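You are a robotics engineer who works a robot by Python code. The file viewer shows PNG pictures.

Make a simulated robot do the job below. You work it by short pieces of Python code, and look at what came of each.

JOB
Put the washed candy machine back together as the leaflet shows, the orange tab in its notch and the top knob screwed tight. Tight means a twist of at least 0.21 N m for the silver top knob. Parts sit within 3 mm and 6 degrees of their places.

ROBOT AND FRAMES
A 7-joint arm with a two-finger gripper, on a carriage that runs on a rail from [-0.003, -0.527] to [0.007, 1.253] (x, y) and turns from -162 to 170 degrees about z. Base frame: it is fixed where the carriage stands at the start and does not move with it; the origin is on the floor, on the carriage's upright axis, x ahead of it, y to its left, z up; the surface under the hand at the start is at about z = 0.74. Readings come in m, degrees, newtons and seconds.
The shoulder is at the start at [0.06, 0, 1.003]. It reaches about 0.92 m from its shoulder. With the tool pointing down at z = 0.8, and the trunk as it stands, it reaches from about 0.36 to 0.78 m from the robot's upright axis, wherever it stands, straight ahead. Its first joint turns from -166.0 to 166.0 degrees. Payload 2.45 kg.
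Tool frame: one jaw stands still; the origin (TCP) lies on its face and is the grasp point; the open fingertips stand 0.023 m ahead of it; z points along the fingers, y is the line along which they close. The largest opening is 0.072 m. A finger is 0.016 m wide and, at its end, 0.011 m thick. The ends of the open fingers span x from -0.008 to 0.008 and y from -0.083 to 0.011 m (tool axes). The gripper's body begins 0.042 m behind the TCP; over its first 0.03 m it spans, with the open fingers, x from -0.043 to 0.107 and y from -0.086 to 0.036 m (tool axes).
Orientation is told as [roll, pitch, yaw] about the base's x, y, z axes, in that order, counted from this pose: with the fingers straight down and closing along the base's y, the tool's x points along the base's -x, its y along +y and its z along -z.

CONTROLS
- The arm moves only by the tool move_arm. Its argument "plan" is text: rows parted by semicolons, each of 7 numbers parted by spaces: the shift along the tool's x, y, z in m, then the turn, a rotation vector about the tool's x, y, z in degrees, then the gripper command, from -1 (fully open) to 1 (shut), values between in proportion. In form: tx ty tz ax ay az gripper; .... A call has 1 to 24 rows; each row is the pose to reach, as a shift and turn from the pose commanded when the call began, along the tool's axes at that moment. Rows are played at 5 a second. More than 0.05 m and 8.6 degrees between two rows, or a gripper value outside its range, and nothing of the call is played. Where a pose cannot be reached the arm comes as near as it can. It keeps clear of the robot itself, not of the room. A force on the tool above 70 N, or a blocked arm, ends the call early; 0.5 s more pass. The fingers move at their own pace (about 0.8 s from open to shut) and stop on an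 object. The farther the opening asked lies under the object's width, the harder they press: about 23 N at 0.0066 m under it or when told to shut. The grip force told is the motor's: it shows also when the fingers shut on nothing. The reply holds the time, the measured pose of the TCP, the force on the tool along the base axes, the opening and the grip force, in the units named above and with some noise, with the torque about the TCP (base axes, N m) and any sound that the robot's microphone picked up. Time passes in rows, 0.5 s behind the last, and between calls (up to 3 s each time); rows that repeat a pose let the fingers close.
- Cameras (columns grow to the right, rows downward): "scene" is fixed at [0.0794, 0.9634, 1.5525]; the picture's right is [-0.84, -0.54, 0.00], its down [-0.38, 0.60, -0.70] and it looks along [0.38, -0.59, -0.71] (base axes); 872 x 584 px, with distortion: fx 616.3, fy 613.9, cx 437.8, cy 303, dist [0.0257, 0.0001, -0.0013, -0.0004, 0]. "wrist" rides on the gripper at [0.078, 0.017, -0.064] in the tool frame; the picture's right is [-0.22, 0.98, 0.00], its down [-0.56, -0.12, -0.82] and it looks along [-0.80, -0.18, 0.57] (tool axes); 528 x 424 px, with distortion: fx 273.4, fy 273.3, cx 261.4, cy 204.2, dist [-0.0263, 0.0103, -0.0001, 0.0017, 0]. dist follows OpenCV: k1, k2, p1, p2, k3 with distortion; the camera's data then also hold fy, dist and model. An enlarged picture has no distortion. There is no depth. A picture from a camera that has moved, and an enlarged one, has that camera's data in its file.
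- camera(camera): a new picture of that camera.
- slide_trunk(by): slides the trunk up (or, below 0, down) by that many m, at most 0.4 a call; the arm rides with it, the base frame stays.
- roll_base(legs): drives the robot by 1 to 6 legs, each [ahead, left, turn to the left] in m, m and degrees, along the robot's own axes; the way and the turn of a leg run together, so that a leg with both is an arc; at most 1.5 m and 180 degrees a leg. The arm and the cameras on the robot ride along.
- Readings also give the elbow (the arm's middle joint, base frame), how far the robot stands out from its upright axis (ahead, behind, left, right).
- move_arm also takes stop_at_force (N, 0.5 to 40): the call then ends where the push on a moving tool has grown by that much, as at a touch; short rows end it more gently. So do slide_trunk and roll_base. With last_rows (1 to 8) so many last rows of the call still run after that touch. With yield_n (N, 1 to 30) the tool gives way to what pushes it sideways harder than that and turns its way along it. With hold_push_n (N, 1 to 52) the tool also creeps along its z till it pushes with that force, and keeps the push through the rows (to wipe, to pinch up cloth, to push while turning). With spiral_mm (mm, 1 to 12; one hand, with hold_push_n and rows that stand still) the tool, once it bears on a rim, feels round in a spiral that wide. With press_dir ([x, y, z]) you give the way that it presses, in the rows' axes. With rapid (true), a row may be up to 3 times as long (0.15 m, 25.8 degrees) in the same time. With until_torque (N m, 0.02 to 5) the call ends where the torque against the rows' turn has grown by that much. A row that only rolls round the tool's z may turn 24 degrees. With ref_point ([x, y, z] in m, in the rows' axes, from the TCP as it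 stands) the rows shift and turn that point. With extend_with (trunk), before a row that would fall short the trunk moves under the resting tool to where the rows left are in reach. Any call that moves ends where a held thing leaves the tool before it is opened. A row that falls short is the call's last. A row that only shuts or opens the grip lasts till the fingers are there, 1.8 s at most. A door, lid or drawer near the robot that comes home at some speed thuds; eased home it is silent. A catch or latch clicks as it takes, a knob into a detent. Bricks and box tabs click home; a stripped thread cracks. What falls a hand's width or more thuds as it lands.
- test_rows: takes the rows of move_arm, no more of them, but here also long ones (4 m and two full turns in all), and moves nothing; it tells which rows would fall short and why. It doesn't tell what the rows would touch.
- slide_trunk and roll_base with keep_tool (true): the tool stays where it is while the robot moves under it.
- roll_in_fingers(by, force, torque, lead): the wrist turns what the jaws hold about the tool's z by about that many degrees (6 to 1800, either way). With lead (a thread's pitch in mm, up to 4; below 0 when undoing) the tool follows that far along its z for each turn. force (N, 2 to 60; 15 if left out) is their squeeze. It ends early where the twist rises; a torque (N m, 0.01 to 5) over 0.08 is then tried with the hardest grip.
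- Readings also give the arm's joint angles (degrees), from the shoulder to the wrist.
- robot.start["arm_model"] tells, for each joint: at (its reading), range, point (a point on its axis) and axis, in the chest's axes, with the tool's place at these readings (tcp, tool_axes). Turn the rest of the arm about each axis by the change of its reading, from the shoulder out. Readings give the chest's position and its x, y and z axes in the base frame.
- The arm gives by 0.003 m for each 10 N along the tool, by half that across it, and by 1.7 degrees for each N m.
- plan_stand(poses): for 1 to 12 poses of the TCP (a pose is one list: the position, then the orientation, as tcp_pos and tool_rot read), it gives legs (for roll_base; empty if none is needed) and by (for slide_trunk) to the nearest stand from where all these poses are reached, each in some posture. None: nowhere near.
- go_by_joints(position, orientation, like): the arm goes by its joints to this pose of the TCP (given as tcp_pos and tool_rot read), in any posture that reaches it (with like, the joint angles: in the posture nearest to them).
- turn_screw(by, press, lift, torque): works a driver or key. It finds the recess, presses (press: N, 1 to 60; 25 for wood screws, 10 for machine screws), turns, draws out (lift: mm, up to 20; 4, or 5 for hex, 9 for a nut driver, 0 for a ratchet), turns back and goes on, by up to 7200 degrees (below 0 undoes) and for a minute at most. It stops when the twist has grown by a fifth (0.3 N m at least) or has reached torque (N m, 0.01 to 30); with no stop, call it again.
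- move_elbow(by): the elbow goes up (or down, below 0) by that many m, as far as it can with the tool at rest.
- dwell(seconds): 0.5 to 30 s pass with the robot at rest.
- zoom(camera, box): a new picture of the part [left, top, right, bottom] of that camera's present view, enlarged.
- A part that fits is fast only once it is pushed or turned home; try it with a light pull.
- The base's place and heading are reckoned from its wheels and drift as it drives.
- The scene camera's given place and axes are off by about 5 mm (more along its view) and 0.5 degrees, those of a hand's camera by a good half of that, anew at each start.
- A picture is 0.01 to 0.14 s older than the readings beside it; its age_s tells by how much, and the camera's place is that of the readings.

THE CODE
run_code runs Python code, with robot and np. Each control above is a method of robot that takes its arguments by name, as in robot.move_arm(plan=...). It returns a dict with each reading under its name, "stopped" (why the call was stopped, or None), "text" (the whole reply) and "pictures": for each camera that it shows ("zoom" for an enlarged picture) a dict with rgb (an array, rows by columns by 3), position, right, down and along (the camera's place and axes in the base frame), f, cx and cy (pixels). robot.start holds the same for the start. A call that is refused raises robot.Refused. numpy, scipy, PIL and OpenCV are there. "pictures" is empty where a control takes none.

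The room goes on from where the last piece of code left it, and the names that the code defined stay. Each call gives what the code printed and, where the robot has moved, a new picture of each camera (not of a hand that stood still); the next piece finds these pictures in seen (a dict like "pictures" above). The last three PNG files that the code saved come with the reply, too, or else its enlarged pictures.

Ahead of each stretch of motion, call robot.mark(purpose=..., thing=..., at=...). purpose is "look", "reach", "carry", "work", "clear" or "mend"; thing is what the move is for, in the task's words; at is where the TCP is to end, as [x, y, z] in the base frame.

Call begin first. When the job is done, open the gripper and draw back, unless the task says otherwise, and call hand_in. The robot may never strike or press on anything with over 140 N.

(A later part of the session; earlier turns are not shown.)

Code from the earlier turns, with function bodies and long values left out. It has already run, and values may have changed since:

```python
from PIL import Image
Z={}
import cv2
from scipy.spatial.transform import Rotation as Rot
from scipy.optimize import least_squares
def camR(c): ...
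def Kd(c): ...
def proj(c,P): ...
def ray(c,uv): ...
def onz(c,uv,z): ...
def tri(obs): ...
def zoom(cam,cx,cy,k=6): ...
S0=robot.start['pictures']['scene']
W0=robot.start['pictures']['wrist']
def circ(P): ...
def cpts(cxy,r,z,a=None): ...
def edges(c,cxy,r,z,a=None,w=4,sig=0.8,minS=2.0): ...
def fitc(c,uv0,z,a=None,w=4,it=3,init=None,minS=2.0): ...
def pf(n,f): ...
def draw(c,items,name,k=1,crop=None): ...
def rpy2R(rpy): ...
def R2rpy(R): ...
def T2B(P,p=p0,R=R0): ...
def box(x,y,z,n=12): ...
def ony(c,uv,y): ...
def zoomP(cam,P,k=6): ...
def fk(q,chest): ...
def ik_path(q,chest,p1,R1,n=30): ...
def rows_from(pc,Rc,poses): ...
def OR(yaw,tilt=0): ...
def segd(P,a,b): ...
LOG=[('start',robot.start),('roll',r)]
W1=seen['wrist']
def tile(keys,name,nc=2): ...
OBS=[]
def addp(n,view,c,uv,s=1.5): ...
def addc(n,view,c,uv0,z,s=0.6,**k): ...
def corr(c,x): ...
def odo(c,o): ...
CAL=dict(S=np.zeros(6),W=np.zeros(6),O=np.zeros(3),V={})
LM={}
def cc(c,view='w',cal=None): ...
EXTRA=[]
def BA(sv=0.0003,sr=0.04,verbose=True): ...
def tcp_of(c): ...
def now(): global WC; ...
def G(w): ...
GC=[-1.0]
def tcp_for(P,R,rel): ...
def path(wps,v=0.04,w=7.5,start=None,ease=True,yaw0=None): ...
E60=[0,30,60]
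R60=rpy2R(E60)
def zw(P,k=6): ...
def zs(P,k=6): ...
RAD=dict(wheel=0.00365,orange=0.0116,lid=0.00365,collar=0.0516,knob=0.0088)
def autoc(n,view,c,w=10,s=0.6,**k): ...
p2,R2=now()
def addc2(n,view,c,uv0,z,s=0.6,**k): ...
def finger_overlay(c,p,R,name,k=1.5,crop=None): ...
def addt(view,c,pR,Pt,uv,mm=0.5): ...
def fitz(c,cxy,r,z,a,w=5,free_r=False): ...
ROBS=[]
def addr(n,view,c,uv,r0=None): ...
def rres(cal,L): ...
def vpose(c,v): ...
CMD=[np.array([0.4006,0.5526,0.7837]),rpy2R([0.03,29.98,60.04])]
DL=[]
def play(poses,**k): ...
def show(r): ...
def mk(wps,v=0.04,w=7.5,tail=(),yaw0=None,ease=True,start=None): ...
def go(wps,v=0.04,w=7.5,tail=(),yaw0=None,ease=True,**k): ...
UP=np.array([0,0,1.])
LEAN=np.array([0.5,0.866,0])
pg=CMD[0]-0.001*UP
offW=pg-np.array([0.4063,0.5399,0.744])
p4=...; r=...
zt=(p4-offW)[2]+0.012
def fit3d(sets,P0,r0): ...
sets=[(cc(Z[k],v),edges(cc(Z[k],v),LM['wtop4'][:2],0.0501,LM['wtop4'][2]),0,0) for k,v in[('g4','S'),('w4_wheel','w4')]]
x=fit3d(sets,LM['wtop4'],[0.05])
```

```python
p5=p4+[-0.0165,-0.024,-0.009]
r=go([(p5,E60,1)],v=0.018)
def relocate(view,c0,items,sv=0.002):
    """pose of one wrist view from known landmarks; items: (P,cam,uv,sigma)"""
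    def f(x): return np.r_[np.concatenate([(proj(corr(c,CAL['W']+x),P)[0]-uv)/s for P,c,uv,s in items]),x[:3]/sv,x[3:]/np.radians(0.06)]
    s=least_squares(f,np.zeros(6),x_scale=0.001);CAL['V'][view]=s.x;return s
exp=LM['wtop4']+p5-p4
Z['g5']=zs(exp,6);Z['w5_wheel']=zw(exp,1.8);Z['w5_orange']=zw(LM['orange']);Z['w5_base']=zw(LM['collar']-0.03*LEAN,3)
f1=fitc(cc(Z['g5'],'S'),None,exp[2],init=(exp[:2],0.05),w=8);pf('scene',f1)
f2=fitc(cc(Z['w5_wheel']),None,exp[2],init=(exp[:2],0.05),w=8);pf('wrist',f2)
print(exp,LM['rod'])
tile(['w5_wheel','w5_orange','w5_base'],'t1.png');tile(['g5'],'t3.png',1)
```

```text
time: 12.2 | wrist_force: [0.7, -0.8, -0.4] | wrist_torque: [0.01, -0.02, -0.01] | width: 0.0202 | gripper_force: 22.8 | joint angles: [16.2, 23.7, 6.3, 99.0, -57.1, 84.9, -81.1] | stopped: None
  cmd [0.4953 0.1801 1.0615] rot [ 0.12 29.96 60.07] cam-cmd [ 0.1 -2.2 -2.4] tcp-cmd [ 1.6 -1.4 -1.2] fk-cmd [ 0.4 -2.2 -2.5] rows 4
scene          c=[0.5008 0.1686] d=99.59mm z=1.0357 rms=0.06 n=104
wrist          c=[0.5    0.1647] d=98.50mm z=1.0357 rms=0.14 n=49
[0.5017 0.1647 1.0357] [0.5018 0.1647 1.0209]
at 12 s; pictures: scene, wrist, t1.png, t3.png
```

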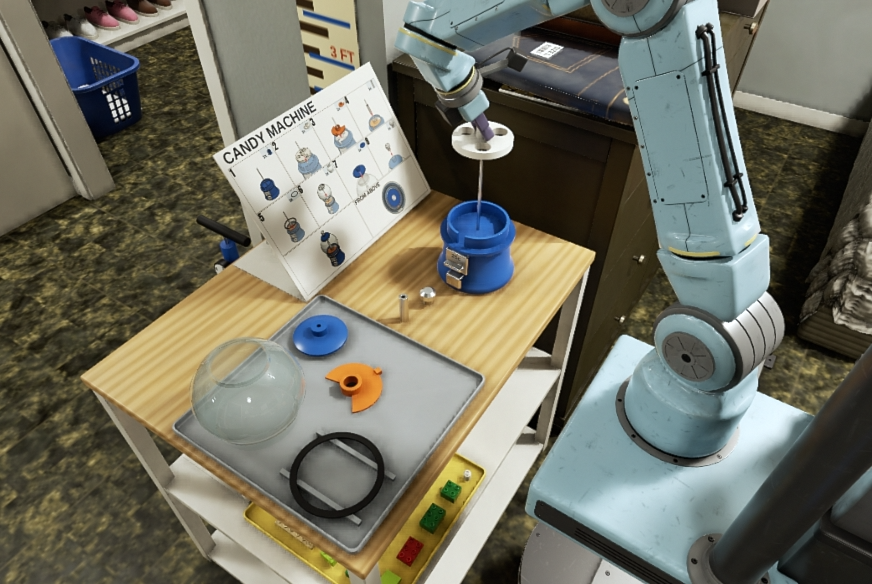

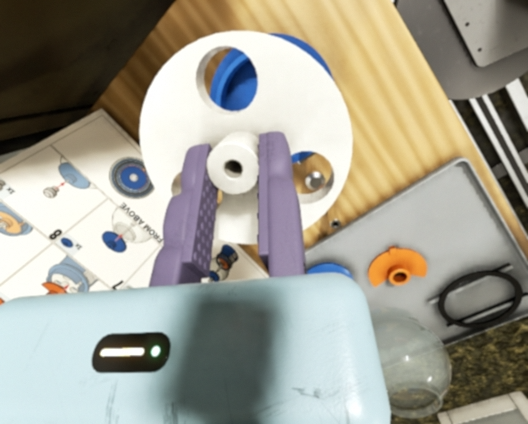

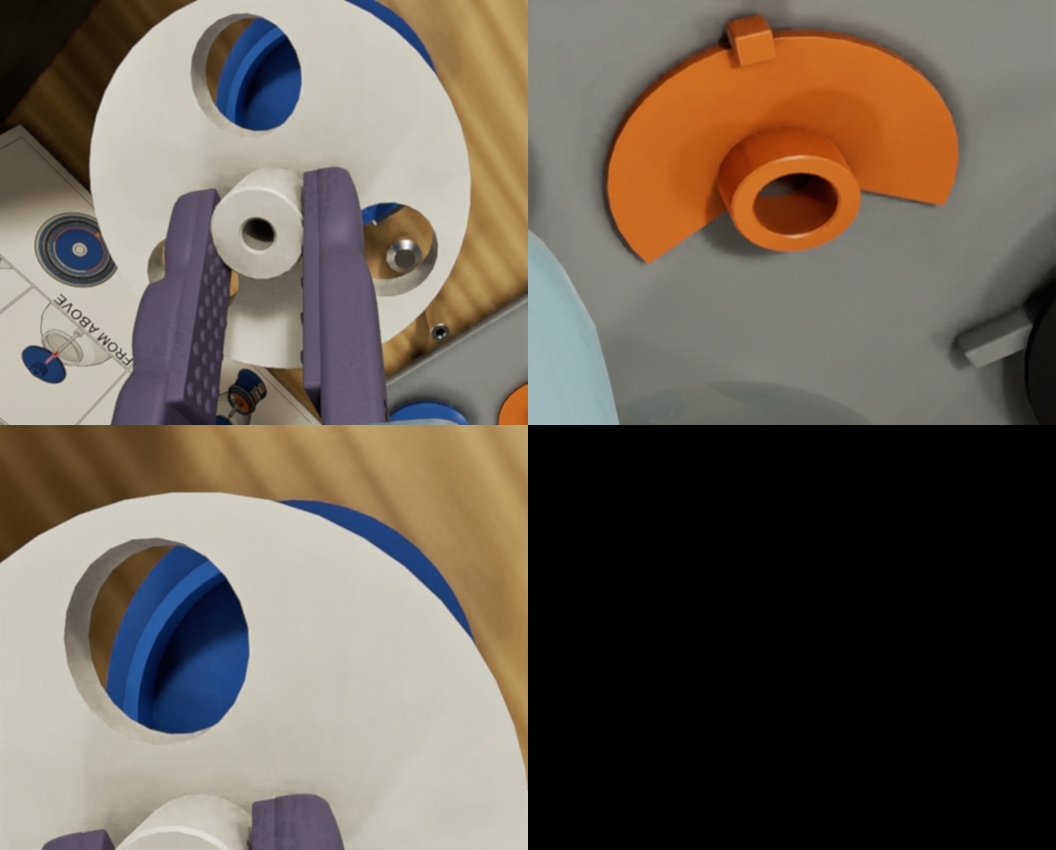

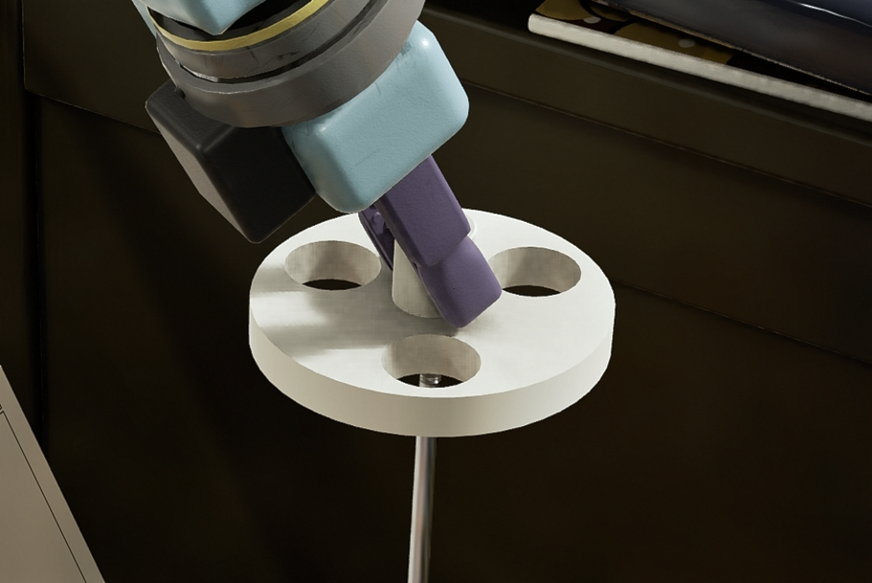

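```python
Z['w5_knob']=zw(LM['knob']);Z['w5_sleeve']=zw(LM['sleeve'])
autoc('knob','w5',Z['w5_knob'],w=7);autoc('orange','w5',Z['w5_orange'],w=7,s=1)
def held(n,view,ks,kw,P,r,w=8):
    LM[n]=np.array(P,float);RAD[n]=r
    for v,k in(('S',ks),(view,kw)):
        f=autoc(n,v,Z[k],w=w);addr(n,v,Z[k],OBS[-1][3],f['r'])
held('wtop5','w5','g5','w5_wheel',exp-[0.001,0,0.0025],0.05)
held('wh15','w5','g5','w5_base',LM['wh14']+p5-p4-[0.001,0,0.0025],0.0133,w=6)
BA(sv=0.001,sr=0.08,verbose=False)
print(LM['wtop5'],LM['rod'],LM['rod']-LM['wtop5'],LM['wh15']-LM['wh14'],LM['wtop5']-LM['wtop4'],CAL['V']['w5'])
```

```text
knob/w5        c=[0.5272 0.2914] d=17.39mm z=0.7704 rms=0.09 n=120
orange/w5      c=[0.5199 0.5275] d=23.19mm z=0.7614 rms=0.08 n=120
wtop5/S        c=[0.5029 0.1648] d=100.07mm z=1.0332 rms=0.06 n=104
wtop5/w5       c=[0.5001 0.1654] d=99.04mm z=1.0332 rms=0.06 n=84
wh15/S         c=[0.4864 0.1374] d=26.54mm z=1.0333 rms=0.07 n=105
wh15/w5        c=[0.484  0.1382] d=26.38mm z=1.0333 rms=0.07 n=120
S [ 3.2894 -7.5201 -7.6575] [-0.2785 -0.1532 -0.2637] 
W [-0.0774 -1.159  -3.1818] [-0.1617  0.0584  0.1902] +- [0.463  0.3539 0.7912] 
O [-0.0001 -0.0015  0.002 ] cost 21.759466797752964 62
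[0.5018 0.1659 1.0337] [0.5012 0.1648 1.0208] [-0.0005 -0.001  -0.0129] [-0.016  -0.0229 -0.0109] [-0.0159 -0.0229 -0.0109] [-0.0009  0.0015 -0.0005 -0.0004 -0.0002  0.    ]
at 12 s; pictures: 089_zoom.png, 090_zoom.png
```

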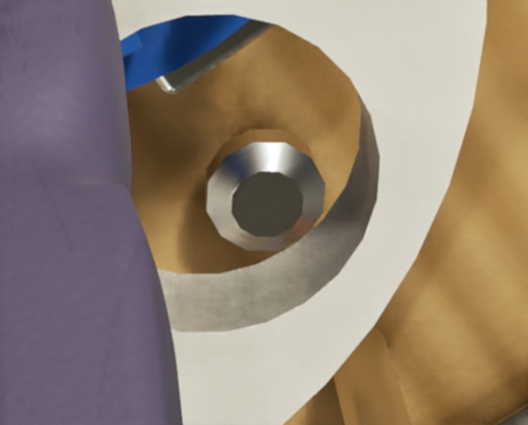

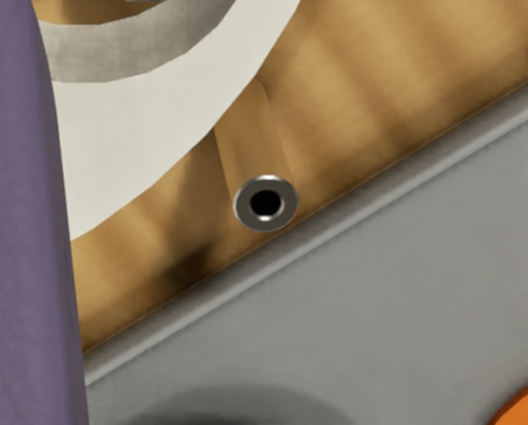

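```python
p6=p5+[-0.0005,-0.001,0]
poses=[(p6,R60,1)]+[(p6-UP*d,R60,1) for d in(0.002,0.005,0.009,0.014,0.024,0.034,0.044)]
r=play(poses,stop_at_force=8)
exp=LM['wtop5']+CMD[0]-p5
Z['g6']=zs(exp-0.02*UP,5);Z['w6_hub']=zw(exp+0.021*UP,4);Z['b6']=zoom('scene',478,228,6)
f=fitc(cc(Z['b6'],'S'),None,LM['collar'][2],init=(LM['collar'][:2],0.052));pf('collar',f);print(LM['collar'])
tile(['w6_hub'],'t1.png',1);tile(['g6'],'t3.png',1)
```

```text
time: 14.2 | wrist_force: [1.7, 1.4, -0.2] | wrist_torque: [0.05, -0.02, 0.03] | width: 0.0202 | gripper_force: 23.1 | joint angles: [16.4, 24.3, 6.2, 100.5, -56.6, 82.3, -79.1] | stopped: stopped in row 6: the force on the tool changed by as much as was asked; the commanded pose now lies on the row's line, as far along as the tool got
  >> ["stopped in row 6: the force on the tool changed by as much as was asked; the commanded pose now lies on the row's line, as far along as the tool got"]
  CMD resynced
  cmd [0.4958 0.177  1.046 ] rot [ 0.09 29.83 60.1 ] cam-cmd [ 0.4 -0.2  0.2] tcp-cmd [-0.4  0.2 -0.2] fk-cmd [-1.6 -0.7 -0.2] rows 8
collar         c=[0.5012 0.1651] d=103.72mm z=0.8635 rms=0.11 n=114
[0.5013 0.1651 0.8635]
at 14 s; pictures: scene, wrist, t1.png, t3.png
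```

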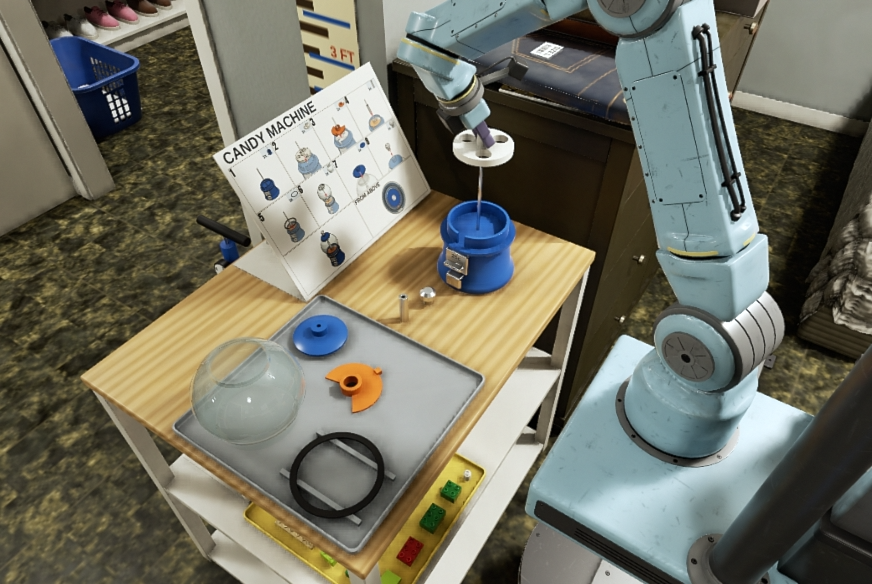

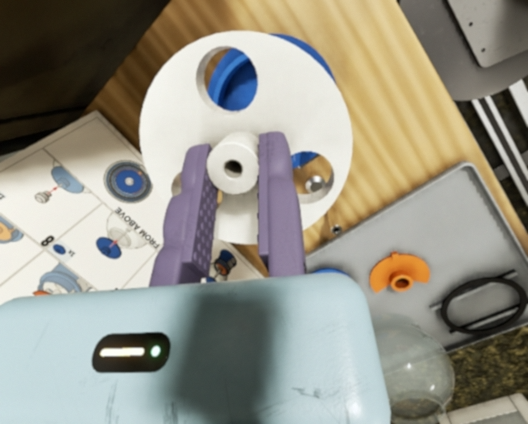

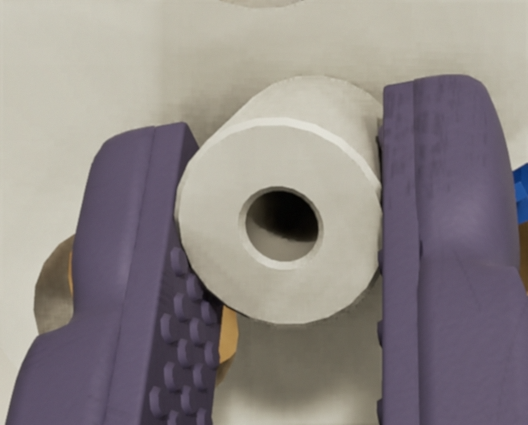

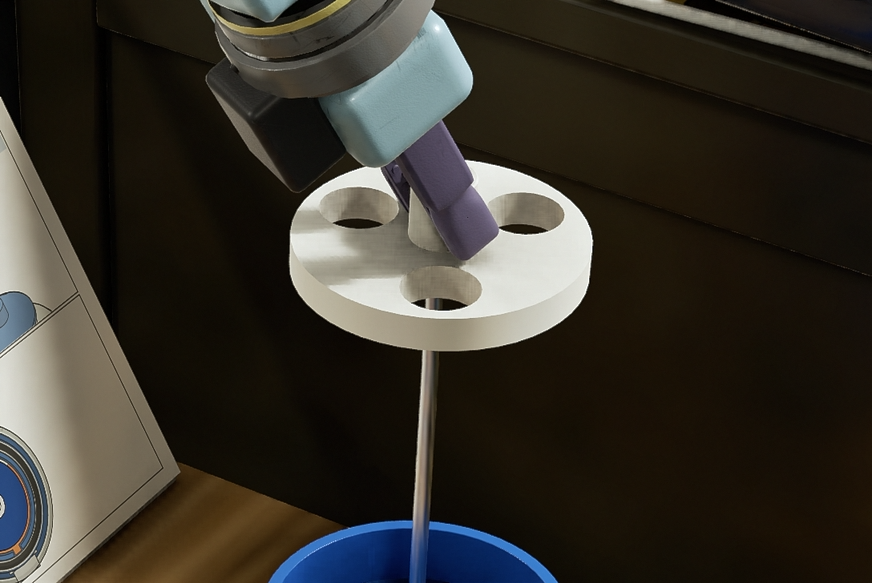

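```python
Z['w6_knob']=zw(LM['knob']);Z['w6_orange']=zw(LM['orange']);Z['w6_wheel']=zw(exp,1.8);e2=LM['wh15']+CMD[0]-p5;Z['w6_h']=zw(e2,4);Z['g6']=zs(exp,6)
autoc('knob','w6',Z['w6_knob'],w=7);autoc('orange','w6',Z['w6_orange'],w=7,s=1)
d=np.array([-0.0015,0.001,0.0015])
held('wtop6','w6','g6','w6_wheel',exp+d,0.05)
held('wh16','w6','g6','w6_h',e2+d,0.0133,w=9)
BA(sv=0.001,sr=0.08,verbose=False)
print(LM['wtop6'],LM['rod'],LM['rod']-LM['wtop6'],LM['wh16']-LM['wh15'],LM['wtop6']-LM['wtop5'],CAL['V']['w6'])
print('thread end',tri([(cc(Z['rod'],'S'),(444.7,114)),(cc(Z['w0_rodtop'],'w0'),(274,254))]))
# rod widths
for k,v in(('rod','S'),('w0_rodtop','w0')):
    c=cc(Z[k],v);print(k,'px per mm',c['f']/((LM['rod']-0.015*UP-c['position'])@c['along'])/1000)
draw(Z['w0_rodtop'],[],'o1.png',k=5,crop=(220,200,350,350))
```

```text
knob/w6        c=[0.5298 0.2927] d=17.36mm z=0.7707 rms=0.13 n=96
orange/w6      c=[0.5231 0.5293] d=23.22mm z=0.7617 rms=0.08 n=120
wtop6/S        c=[0.5009 0.1636] d=99.83mm z=1.0197 rms=0.13 n=102
wtop6/w6       c=[0.5012 0.1646] d=99.71mm z=1.0197 rms=0.08 n=90
wh16/S         c=[0.4844 0.1364] d=26.45mm z=1.0198 rms=0.09 n=99
wh16/w6        c=[0.485  0.1372] d=26.54mm z=1.0198 rms=0.06 n=120
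S [ 3.4903 -7.5707 -7.6572] [-0.2842 -0.1661 -0.2862] 
W [-0.0649 -1.1542 -3.2714] [-0.1519  0.0765  0.1644] +- [0.4592 0.3488 0.779 ] 
O [ 0.     -0.0014  0.0018] cost 22.7202563182084 68
[0.5007 0.1642 1.02  ] [0.5013 0.165  1.0208] [0.0006 0.0007 0.0007] [-0.0012 -0.0018 -0.0137] [-0.0012 -0.0018 -0.0136] [ 0.0002 -0.0004 -0.0005  0.0001  0.0003 -0.0006]
thread end (array([0.5013, 0.1653, 1.0079]), array([0.0003, 0.0003]))
rod px per mm 3.5713715648021434
w0_rodtop px per mm 6.128289687973502
at 14 s; pictures: o1.png
```

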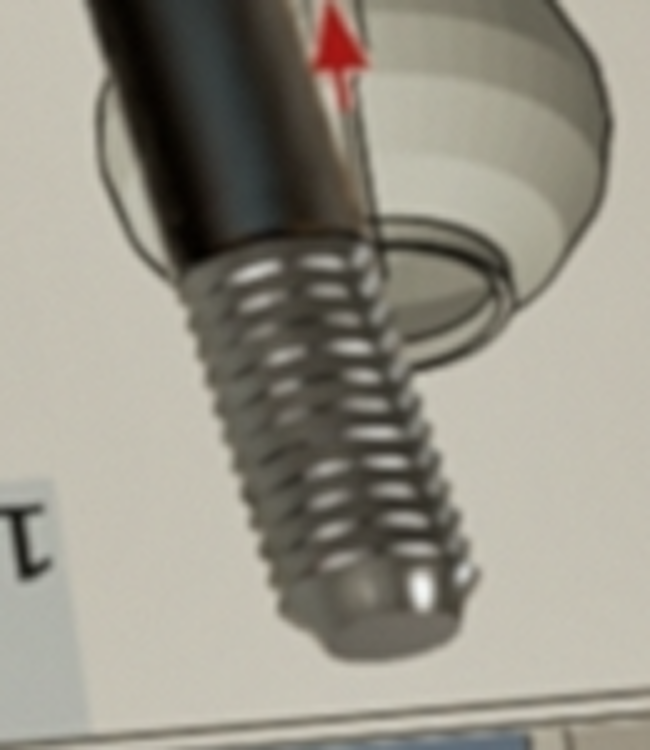

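```python
p6=CMD[0].copy();p7=p6+[0.0008,0.0009,0.0003]
r=play([(p7,R60,1)]+[(p7-UP*d,R60,1) for d in(0.001,0.004,0.015,0.035)],stop_at_force=8)
exp=LM['wtop6']+CMD[0]-p6
Z['g7']=zs(exp+0.02*UP,5);Z['w7_hub']=zw(exp+0.021*UP,4)
tile(['w7_hub'],'t1.png',1);tile(['g7'],'t3.png',1)
```

```text
time: 15.6 | wrist_force: [-0.6, 0.2, -0.1] | wrist_torque: [0.01, -0.02, -0.01] | width: 0.0202 | gripper_force: 22.3 | joint angles: [16.2, 24.3, 6.1, 100.5, -56.7, 82.2, -78.7] | stopped: stopped in row 4: the force on the tool changed by as much as was asked; the commanded pose now lies on the row's line, as far along as the tool got
  >> ["stopped in row 4: the force on the tool changed by as much as was asked; the commanded pose now lies on the row's line, as far along as the tool got"]
  CMD resynced
  cmd [0.4954 0.1761 1.0457] rot [-0.28 30.11 59.88] cam-cmd [-0.2 -1.2 -0. ] tcp-cmd [0.2 1.2 0. ] fk-cmd [-0.7  0.5  0.3] rows 5
at 16 s; pictures: scene, wrist, t1.png, t3.png
```

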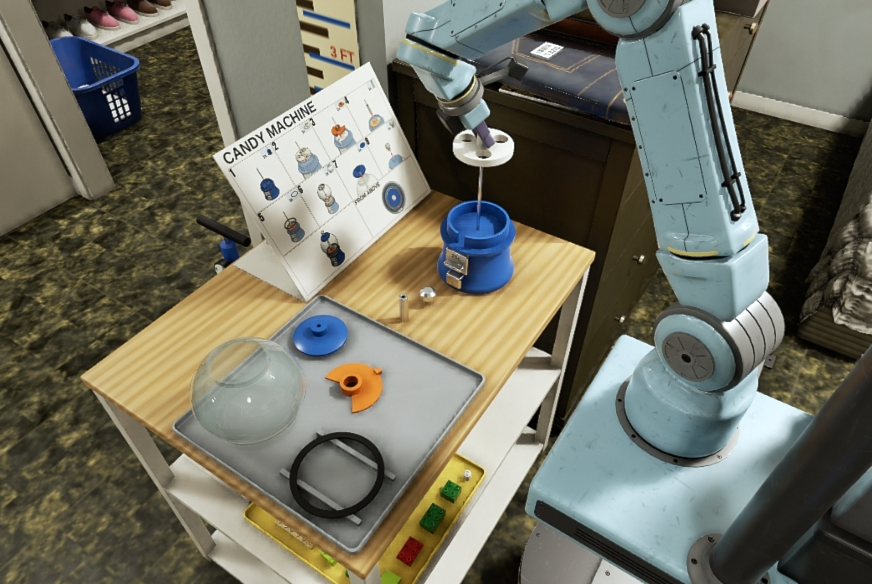

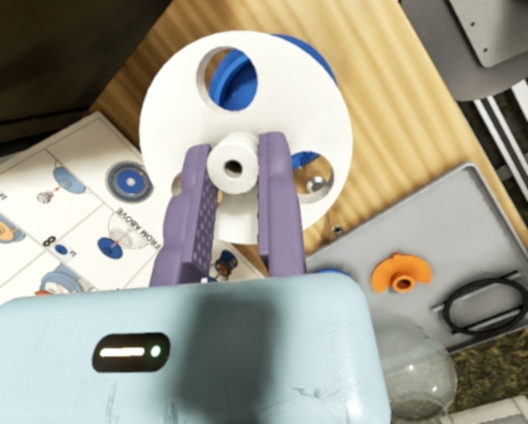

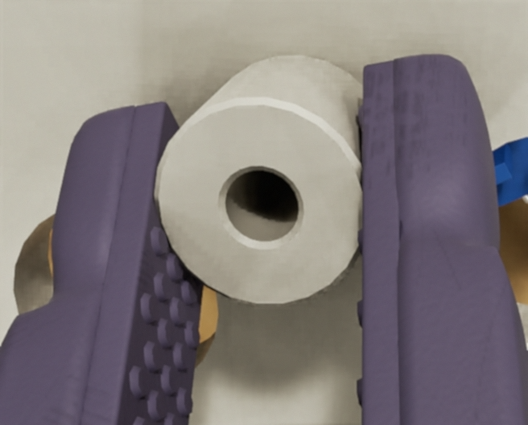

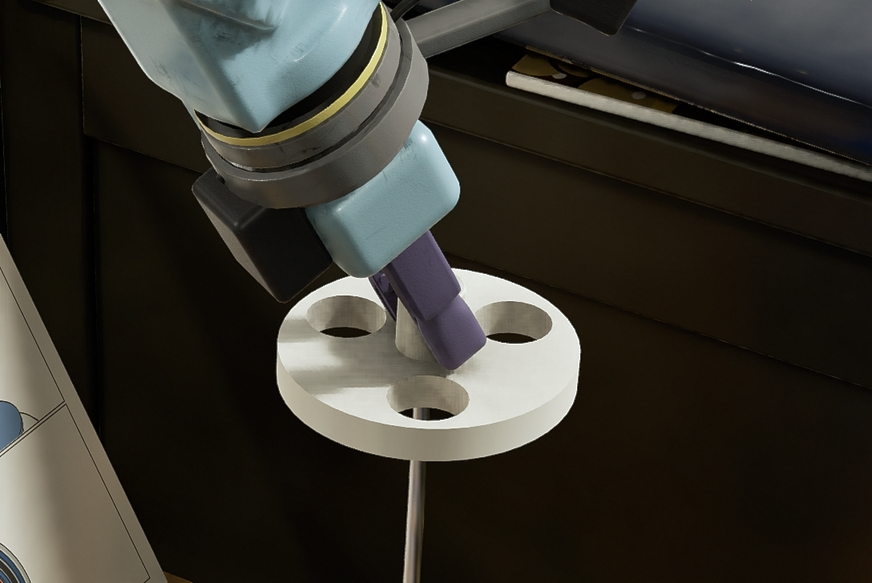

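```python
def wheel_now(i,exp):
    v=f'w{i}';e2=exp+LM['wh14']-LM['wtop4']
    Z[v+'k']=zw(LM['knob']);Z[v+'o']=zw(LM['orange']);Z[v+'w']=zw(exp,1.8);Z[v+'h']=zw(e2,4);Z[v+'g']=zs(exp,6)
    autoc('knob',v,Z[v+'k'],w=9);autoc('orange',v,Z[v+'o'],w=9,s=1)
    held(f'wtop{i}',v,v+'g',v+'w',exp,0.05);held(f'wh1{i}',v,v+'g',v+'h',e2,0.0133,w=14)
    BA(sv=0.001,sr=0.08,verbose=False)
    P=LM[f'wtop{i}'];print(P,'rod-wheel',(LM['rod']-P)*1e3,(LM[f'wh1{i}']-LM['wh16'])*1e3,(P-LM['wtop6'])*1e3,CAL['V'][v])
    sets=[(cc(Z[k],vv),edges(cc(Z[k],vv),P[:2],0.05,P[2]),0,0) for k,vv in[(v+'g','S'),(v+'w',v)]]
    return fit3d(sets,P,[0.05])
x=wheel_now(7,LM['wtop6']+[0.0003,0,0])
tile(['w7g'],'t3.png',1)
```

```text
knob/w7        c=[0.5281 0.2899] d=17.35mm z=0.7707 rms=0.12 n=90
orange/w7      c=[0.5207 0.5256] d=23.14mm z=0.7617 rms=0.10 n=120
wtop7/S        c=[0.5008 0.1643] d=100.15mm z=1.0200 rms=0.13 n=103
wtop7/w7       c=[0.5    0.1623] d=99.16mm z=1.0200 rms=0.08 n=87
wh17/S         c=[0.4844 0.137 ] d=26.64mm z=1.0201 rms=0.09 n=104
wh17/w7        c=[0.4838 0.1352] d=26.45mm z=1.0201 rms=0.05 n=120
S [ 3.3901 -7.7006 -7.6797] [-0.2914 -0.1595 -0.265 ] 
W [-0.1123 -1.1859 -3.2235] [-0.1775  0.0743  0.1933] +- [0.4533 0.3458 0.7675] 
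O [-0.0001 -0.0018  0.0019] cost 24.744176058756622 74
[0.5009 0.1638 1.0197] rod-wheel [0.4133 0.8821 0.9167] [ 0.1101 -0.0675 -0.0731] [ 0.2356 -0.1291 -0.1741] [ 0.0004  0.0015 -0.0003 -0.001   0.0001  0.0007]
3d centre [0.5009 0.1638 1.0198] tilt deg [-0.22  0.07] d [100.01] med 0.03703831262782953
at 16 s; pictures: t3.png
```

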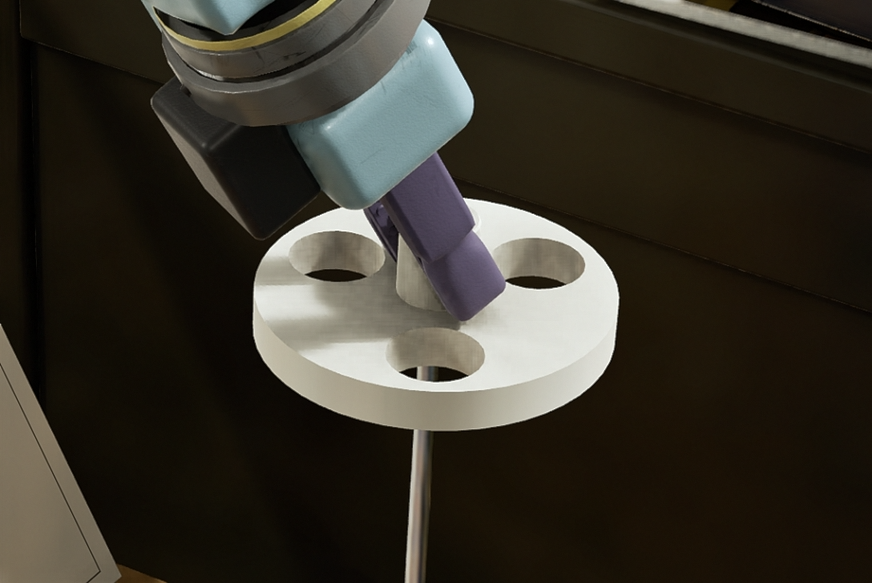

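```python
Rk=CMD[1].copy()
r=play([(CMD[0]+[0.0005,0.001,0.0006],Rk,1)])
x=wheel_now(8,LM['wtop7']+[0.0003,0.0006,0.0003])
```

```text
time: 15.9 | wrist_force: [0.5, -0.4, -0.7] | wrist_torque: [0.02, 0.04, -0.01] | width: 0.0202 | gripper_force: 22.5 | joint angles: [16.1, 24.4, 6.1, 100.4, -56.8, 82.3, -78.7] | stopped: None
  cmd [0.4959 0.1771 1.0463] rot [-0.22 30.01 59.9 ] cam-cmd [ 0.3  1.2 -0.4] tcp-cmd [-0.1 -0.2 -0.2] fk-cmd [-0.4 -0.  -0.4] rows 1
knob/w8        c=[0.5292 0.2942] d=17.54mm z=0.7704 rms=0.11 n=87
orange/w8      c=[0.5221 0.5309] d=23.28mm z=0.7615 rms=0.08 n=120
wtop8/S        c=[0.501  0.1642] d=100.17mm z=1.0200 rms=0.12 n=104
wtop8/w8       c=[0.5011 0.1658] d=99.37mm z=1.0200 rms=0.08 n=91
wh18/S         c=[0.4847 0.1368] d=26.61mm z=1.0200 rms=0.06 n=101
wh18/w8        c=[0.4849 0.1386] d=26.49mm z=1.0200 rms=0.05 n=120
S [ 3.6022 -7.7589 -7.2826] [-0.2953 -0.1692 -0.2848] 
W [-0.0479 -1.1553 -3.3884] [-0.166   0.0812  0.1784] +- [0.4567 0.3448 0.7688] 
O [ 0.     -0.0015  0.0019] cost 26.61627612402816 80
[0.5011 0.1643 1.0198] rod-wheel [0.1514 0.7162 0.8634] [0.374  0.1003 0.0298] [ 0.4862  0.0466 -0.1075] [-0.0008 -0.0009 -0.001   0.0005 -0.0007 -0.    ]
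3d centre [0.501  0.1643 1.0199] tilt deg [-0.17  0.08] d [99.93] med 0.03961317670786446
at 16 s; pictures: scene, wrist, 118_zoom.png, 119_zoom.png, 120_zoom.png
```

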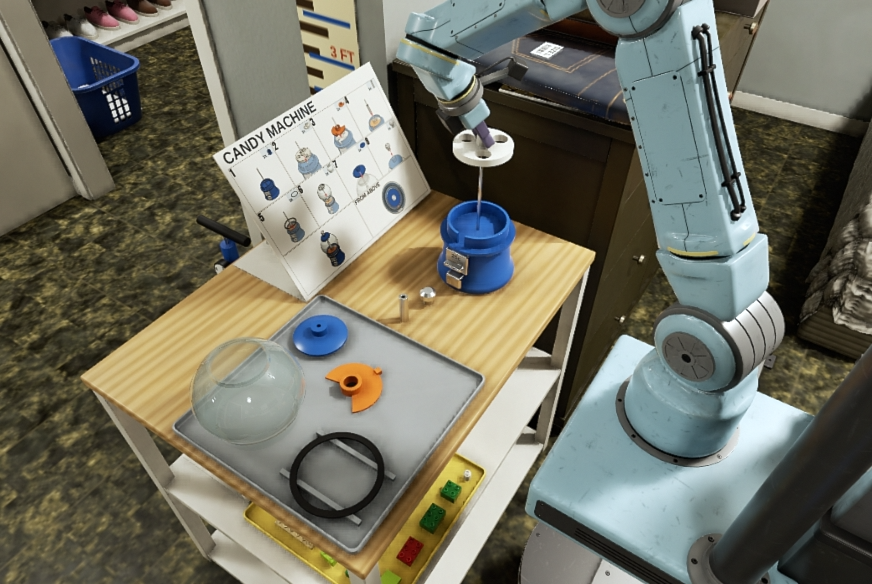

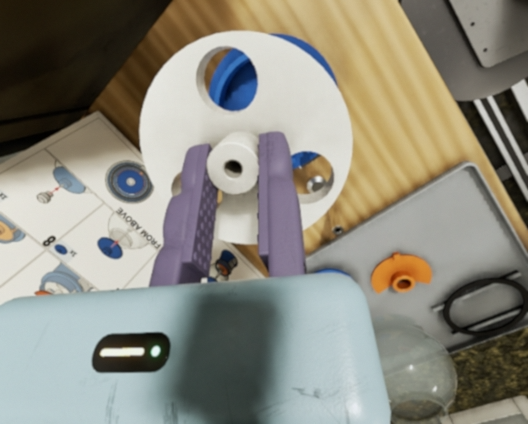

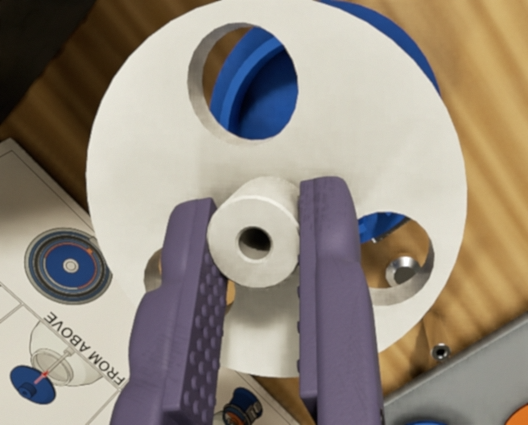

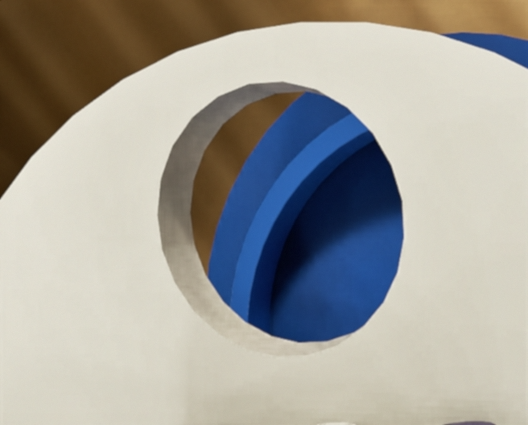

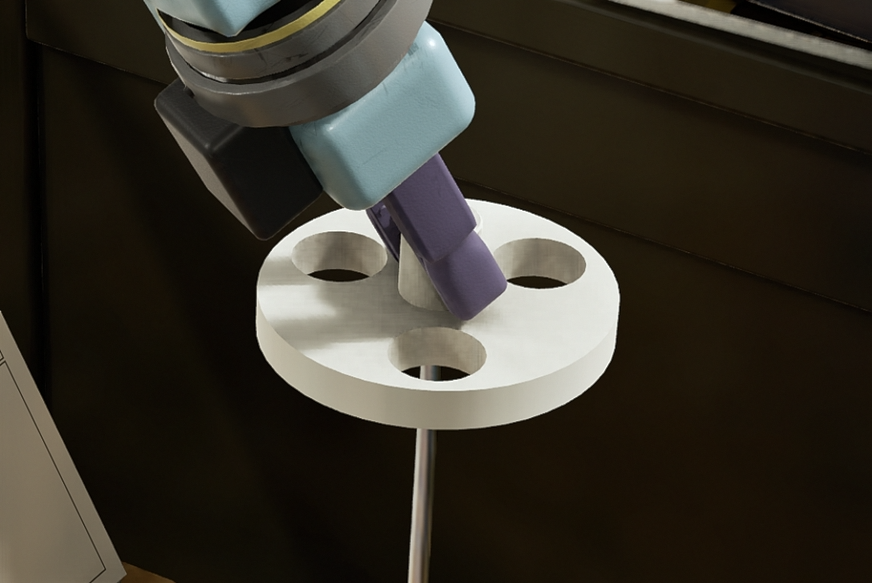

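```python
def resync(r):
    p,R=now();pk=fk(r['joint angles'],np.zeros(3))[0]@np.array(r['chest axes'])+r['chest position']
    CMD[:]=[(p+np.array(r['tcp_pos'])+pk+[0.0009,0,0])/3,R];print('  now',CMD[0],R2rpy(R).round(2))
def spiral(n=6,mm=2,rows=3):
    d=(CMD[1].T@[0,0,-1.]).round(4).tolist()
    r=robot.move_arm(plan='; '.join([f'0 0 0 0 0 0 {GC[0]}']*rows),hold_push_n=n,spiral_mm=mm,press_dir=d);LOG.append(('spiral',r));show(r);resync(r);return r
p8=CMD[0].copy()
r=spiral(6,2)
exp=LM['wtop8']+CMD[0]-p8
Z['g9']=zs(exp+0.04*UP,4);Z['w9_hub']=zw(exp+0.021*UP,3)
tile(['w9_hub'],'t1.png',1);tile(['g9'],'t3.png',1)
```

```text
time: 28.1 | wrist_force: [0.4, 0.5, -0.4] | wrist_torque: [0.03, -0.02, -0.02] | width: 0.0202 | gripper_force: 22.6 | joint angles: [15.8, 30.7, 5.8, 106.1, -56.3, 70.2, -66.8] | stopped: None
  >> ['mean force: [-0.04, -0.06, -0.75]']
  now [0.4962 0.1776 0.9656] [-0.27 29.99 59.91]
at 28 s; pictures: scene, wrist, t1.png, t3.png
```

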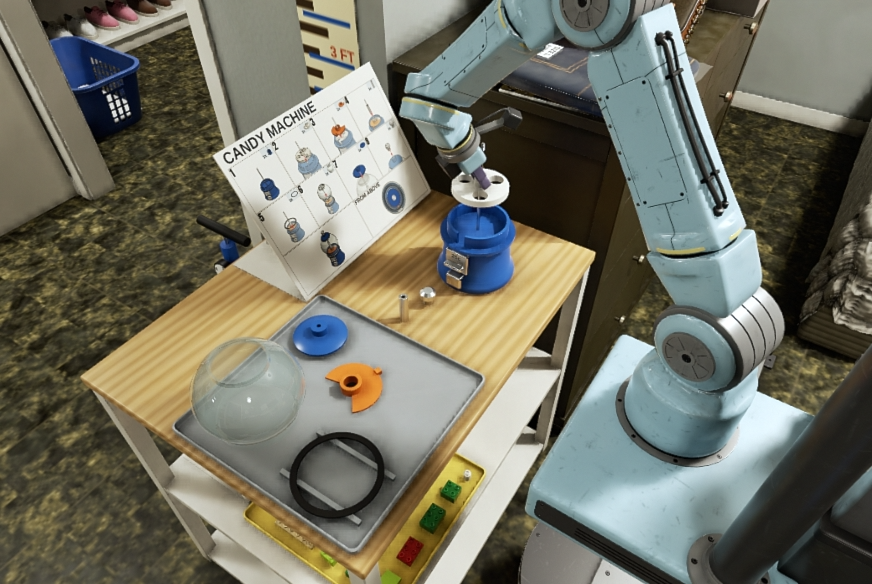

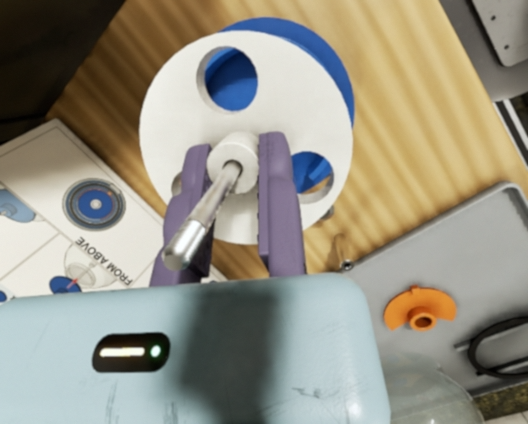

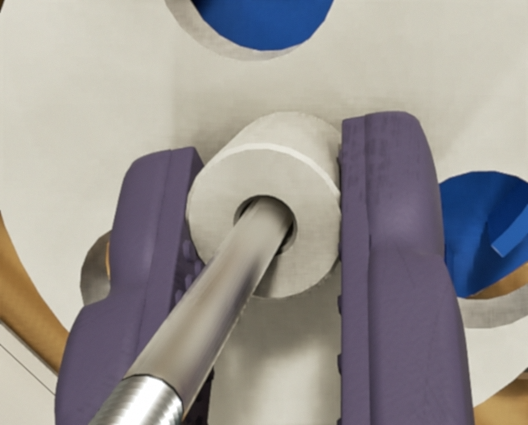

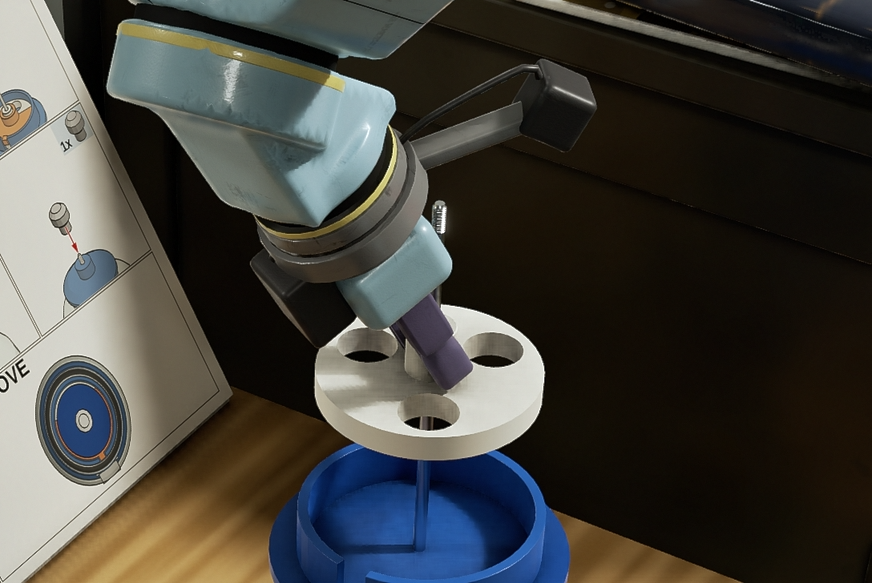

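```python
cS=cc(S0,'S');cW=cc(W0,'w0')
LC=[tri([(cS,a),(cW,b)]) for a,b in[((213.8,155.7),(502.5,312)),((306,301),(473,158.5))]];print(LC)
TL,BL=LC[0][0],LC[1][0]
TR=onz(cS,(370,62),TL[2]);ex=TR-TL;Wd=np.linalg.norm(ex);ex/=Wd;ey=BL-TL;ey-=ex*(ex@ey);Hd=np.linalg.norm(ey);ey/=Hd;print(TR,Wd,Hd)
def rect(u0,v0,u1,v1,s=8000):
    P=TL+ex*(u0+u1)/2+ey*(v0+v1)/2;c=cc(zs(P,6),'S')
    U,V=np.meshgrid(np.arange(u0,u1,1/s),np.arange(v0,v1,1/s))
    uv=proj(c,TL+U.reshape(-1,1)*ex+V.reshape(-1,1)*ey).reshape(*U.shape,2).astype(np.float32)
    return cv2.remap(c['rgb'],uv[...,0],uv[...,1],cv2.INTER_CUBIC)
Image.fromarray(rect(Wd*.25,Hd*.12,Wd*.75,Hd*.42)).save('l1.png')
Image.fromarray(rect(Wd*.0,Hd*.38,Wd*.5,Hd*.69)).save('l2.png')
Image.fromarray(rect(Wd*.1,Hd*.66,Wd*.45,Hd*.97,10000)).save('l3.png')
```

```text
[(array([0.8648, 0.417 , 1.004 ]), array([0.0001, 0.0001])), (array([0.7182, 0.4171, 0.7429]), array([0.0007, 0.0007]))]
[ 0.8619 -0.0018  1.004 ] 0.418811820517562 0.2994251328395075
at 28 s; pictures: l1.png, l2.png, l3.png
```

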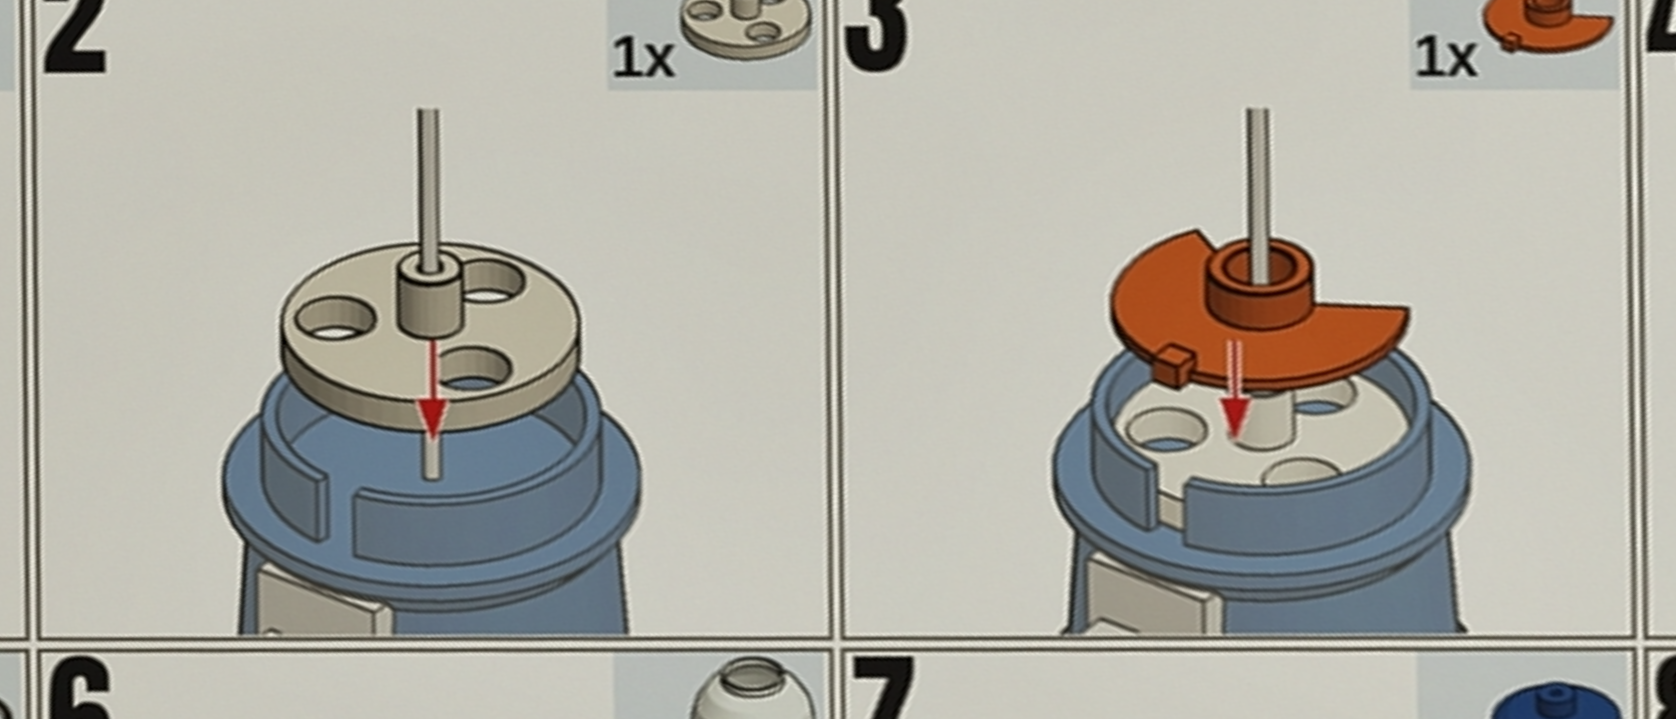

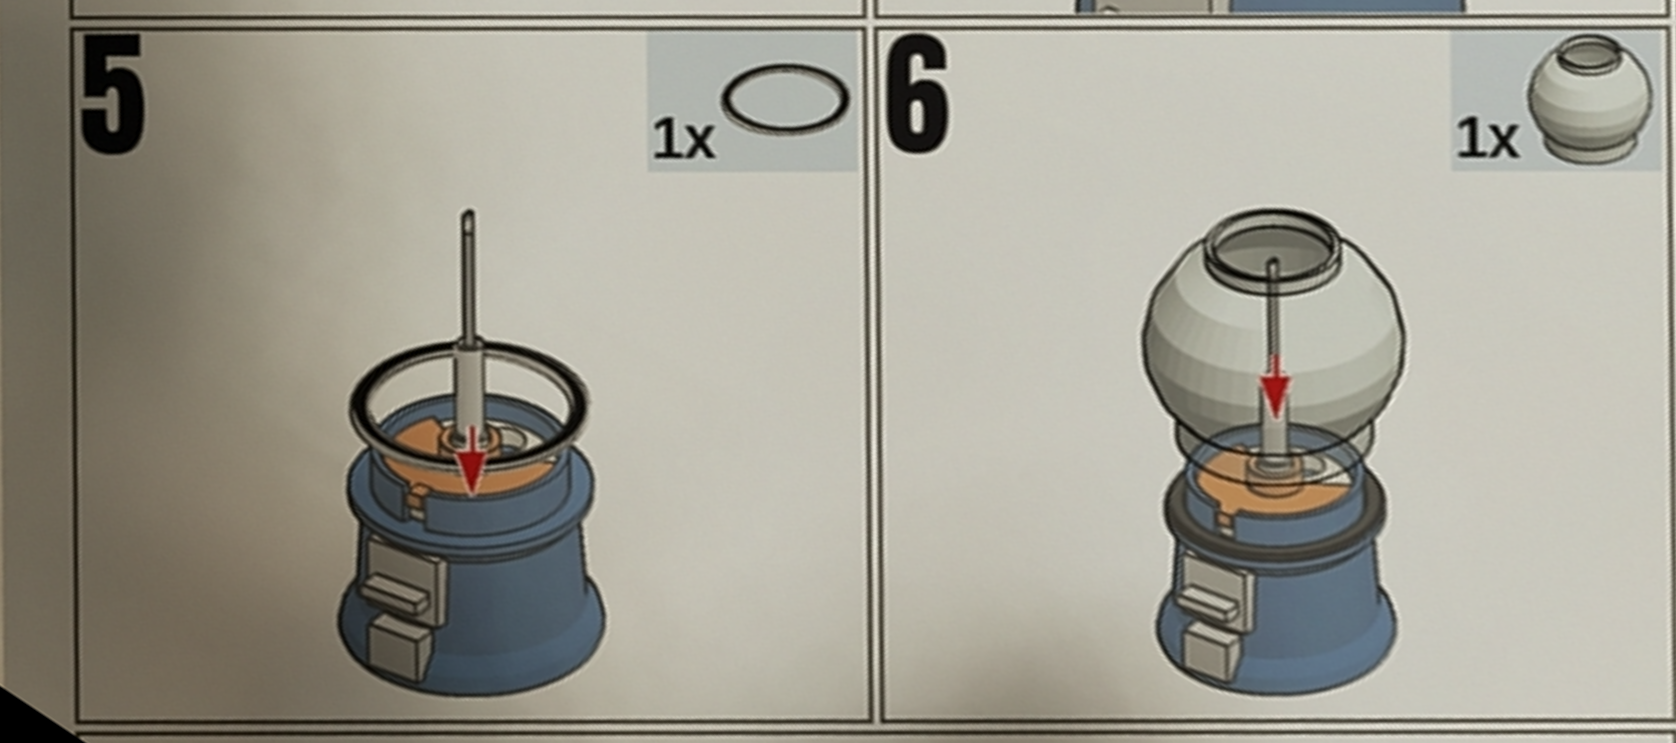

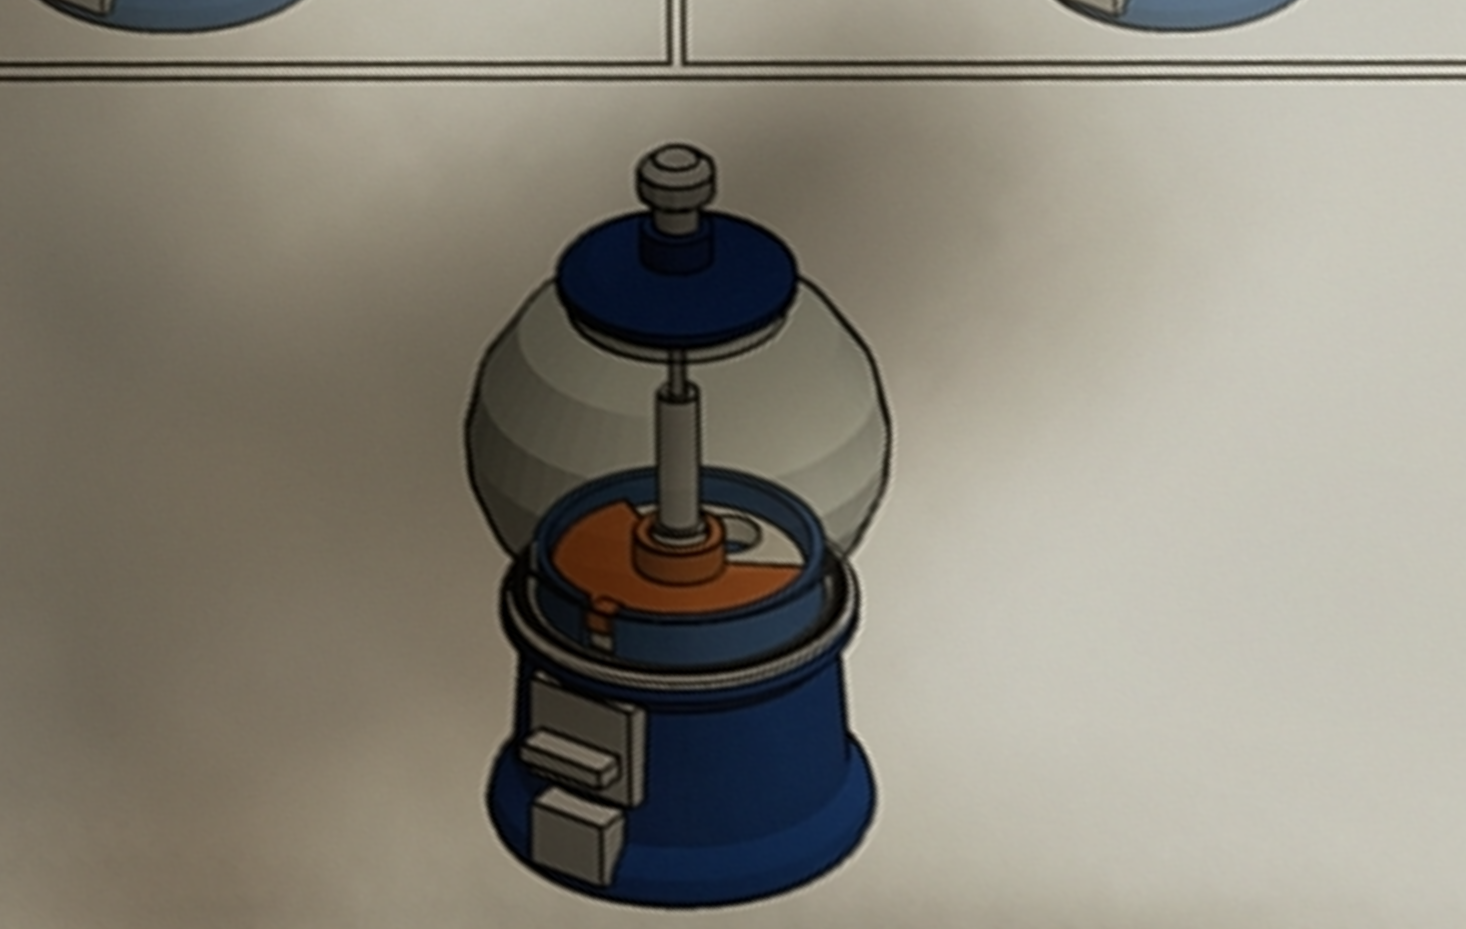

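```python
def Rz(a): return Rot.from_euler('z',a,degrees=True).as_matrix()
p9,R9=CMD[0].copy(),CMD[1].copy();ax=p9+[0.005,-0.0125,0]
poses=[]
for dz,a in[(0.008,3),(0.018,9),(0.028,15),(0.038,21),(0.048,25),(0.058,26.9),(0.07,26.9),(0.08,26.9),(0.085,26.9),(0.088,26.9),(0.091,26.9),(0.094,26.9)]:
    poses.append((ax+Rz(a)@(p9-ax)-dz*UP,Rz(a)@R9,1))
robot.mark(purpose='carry',thing='white wheel',at=poses[-3][0].tolist())
r=play(poses,stop_at_force=8)
Z['g10']=zs(LM['collar']+0.04*UP,4);Z['w10']=zw(LM['collar'],1.5)
tile(['w10'],'t1.png',1);tile(['g10'],'t3.png',1)
```

```text
time: 32.7 | wrist_force: [-0.2, -1.1, 0.7] | wrist_torque: [-0.06, 0.05, -0.01] | width: 0.0202 | gripper_force: 23.3 | joint angles: [14.7, 35.8, 3.8, 118.3, -71.6, 43.5, -57.4] | stopped: stopped in row 12: the force on the tool changed by as much as was asked; the commanded pose now lies on the row's line, as far along as the tool got
  >> ["stopped in row 12: the force on the tool changed by as much as was asked; the commanded pose now lies on the row's line, as far along as the tool got"]
  CMD resynced
  cmd [0.4896 0.1741 0.8774] rot [ 0.06 29.91 86.58] cam-cmd [-0.5 -0.3  0.6] tcp-cmd [ 0.5  0.3 -0.6] fk-cmd [ 0.1 -0.5 -0.3] rows 12
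at 33 s; pictures: scene, wrist, t1.png, t3.png
```

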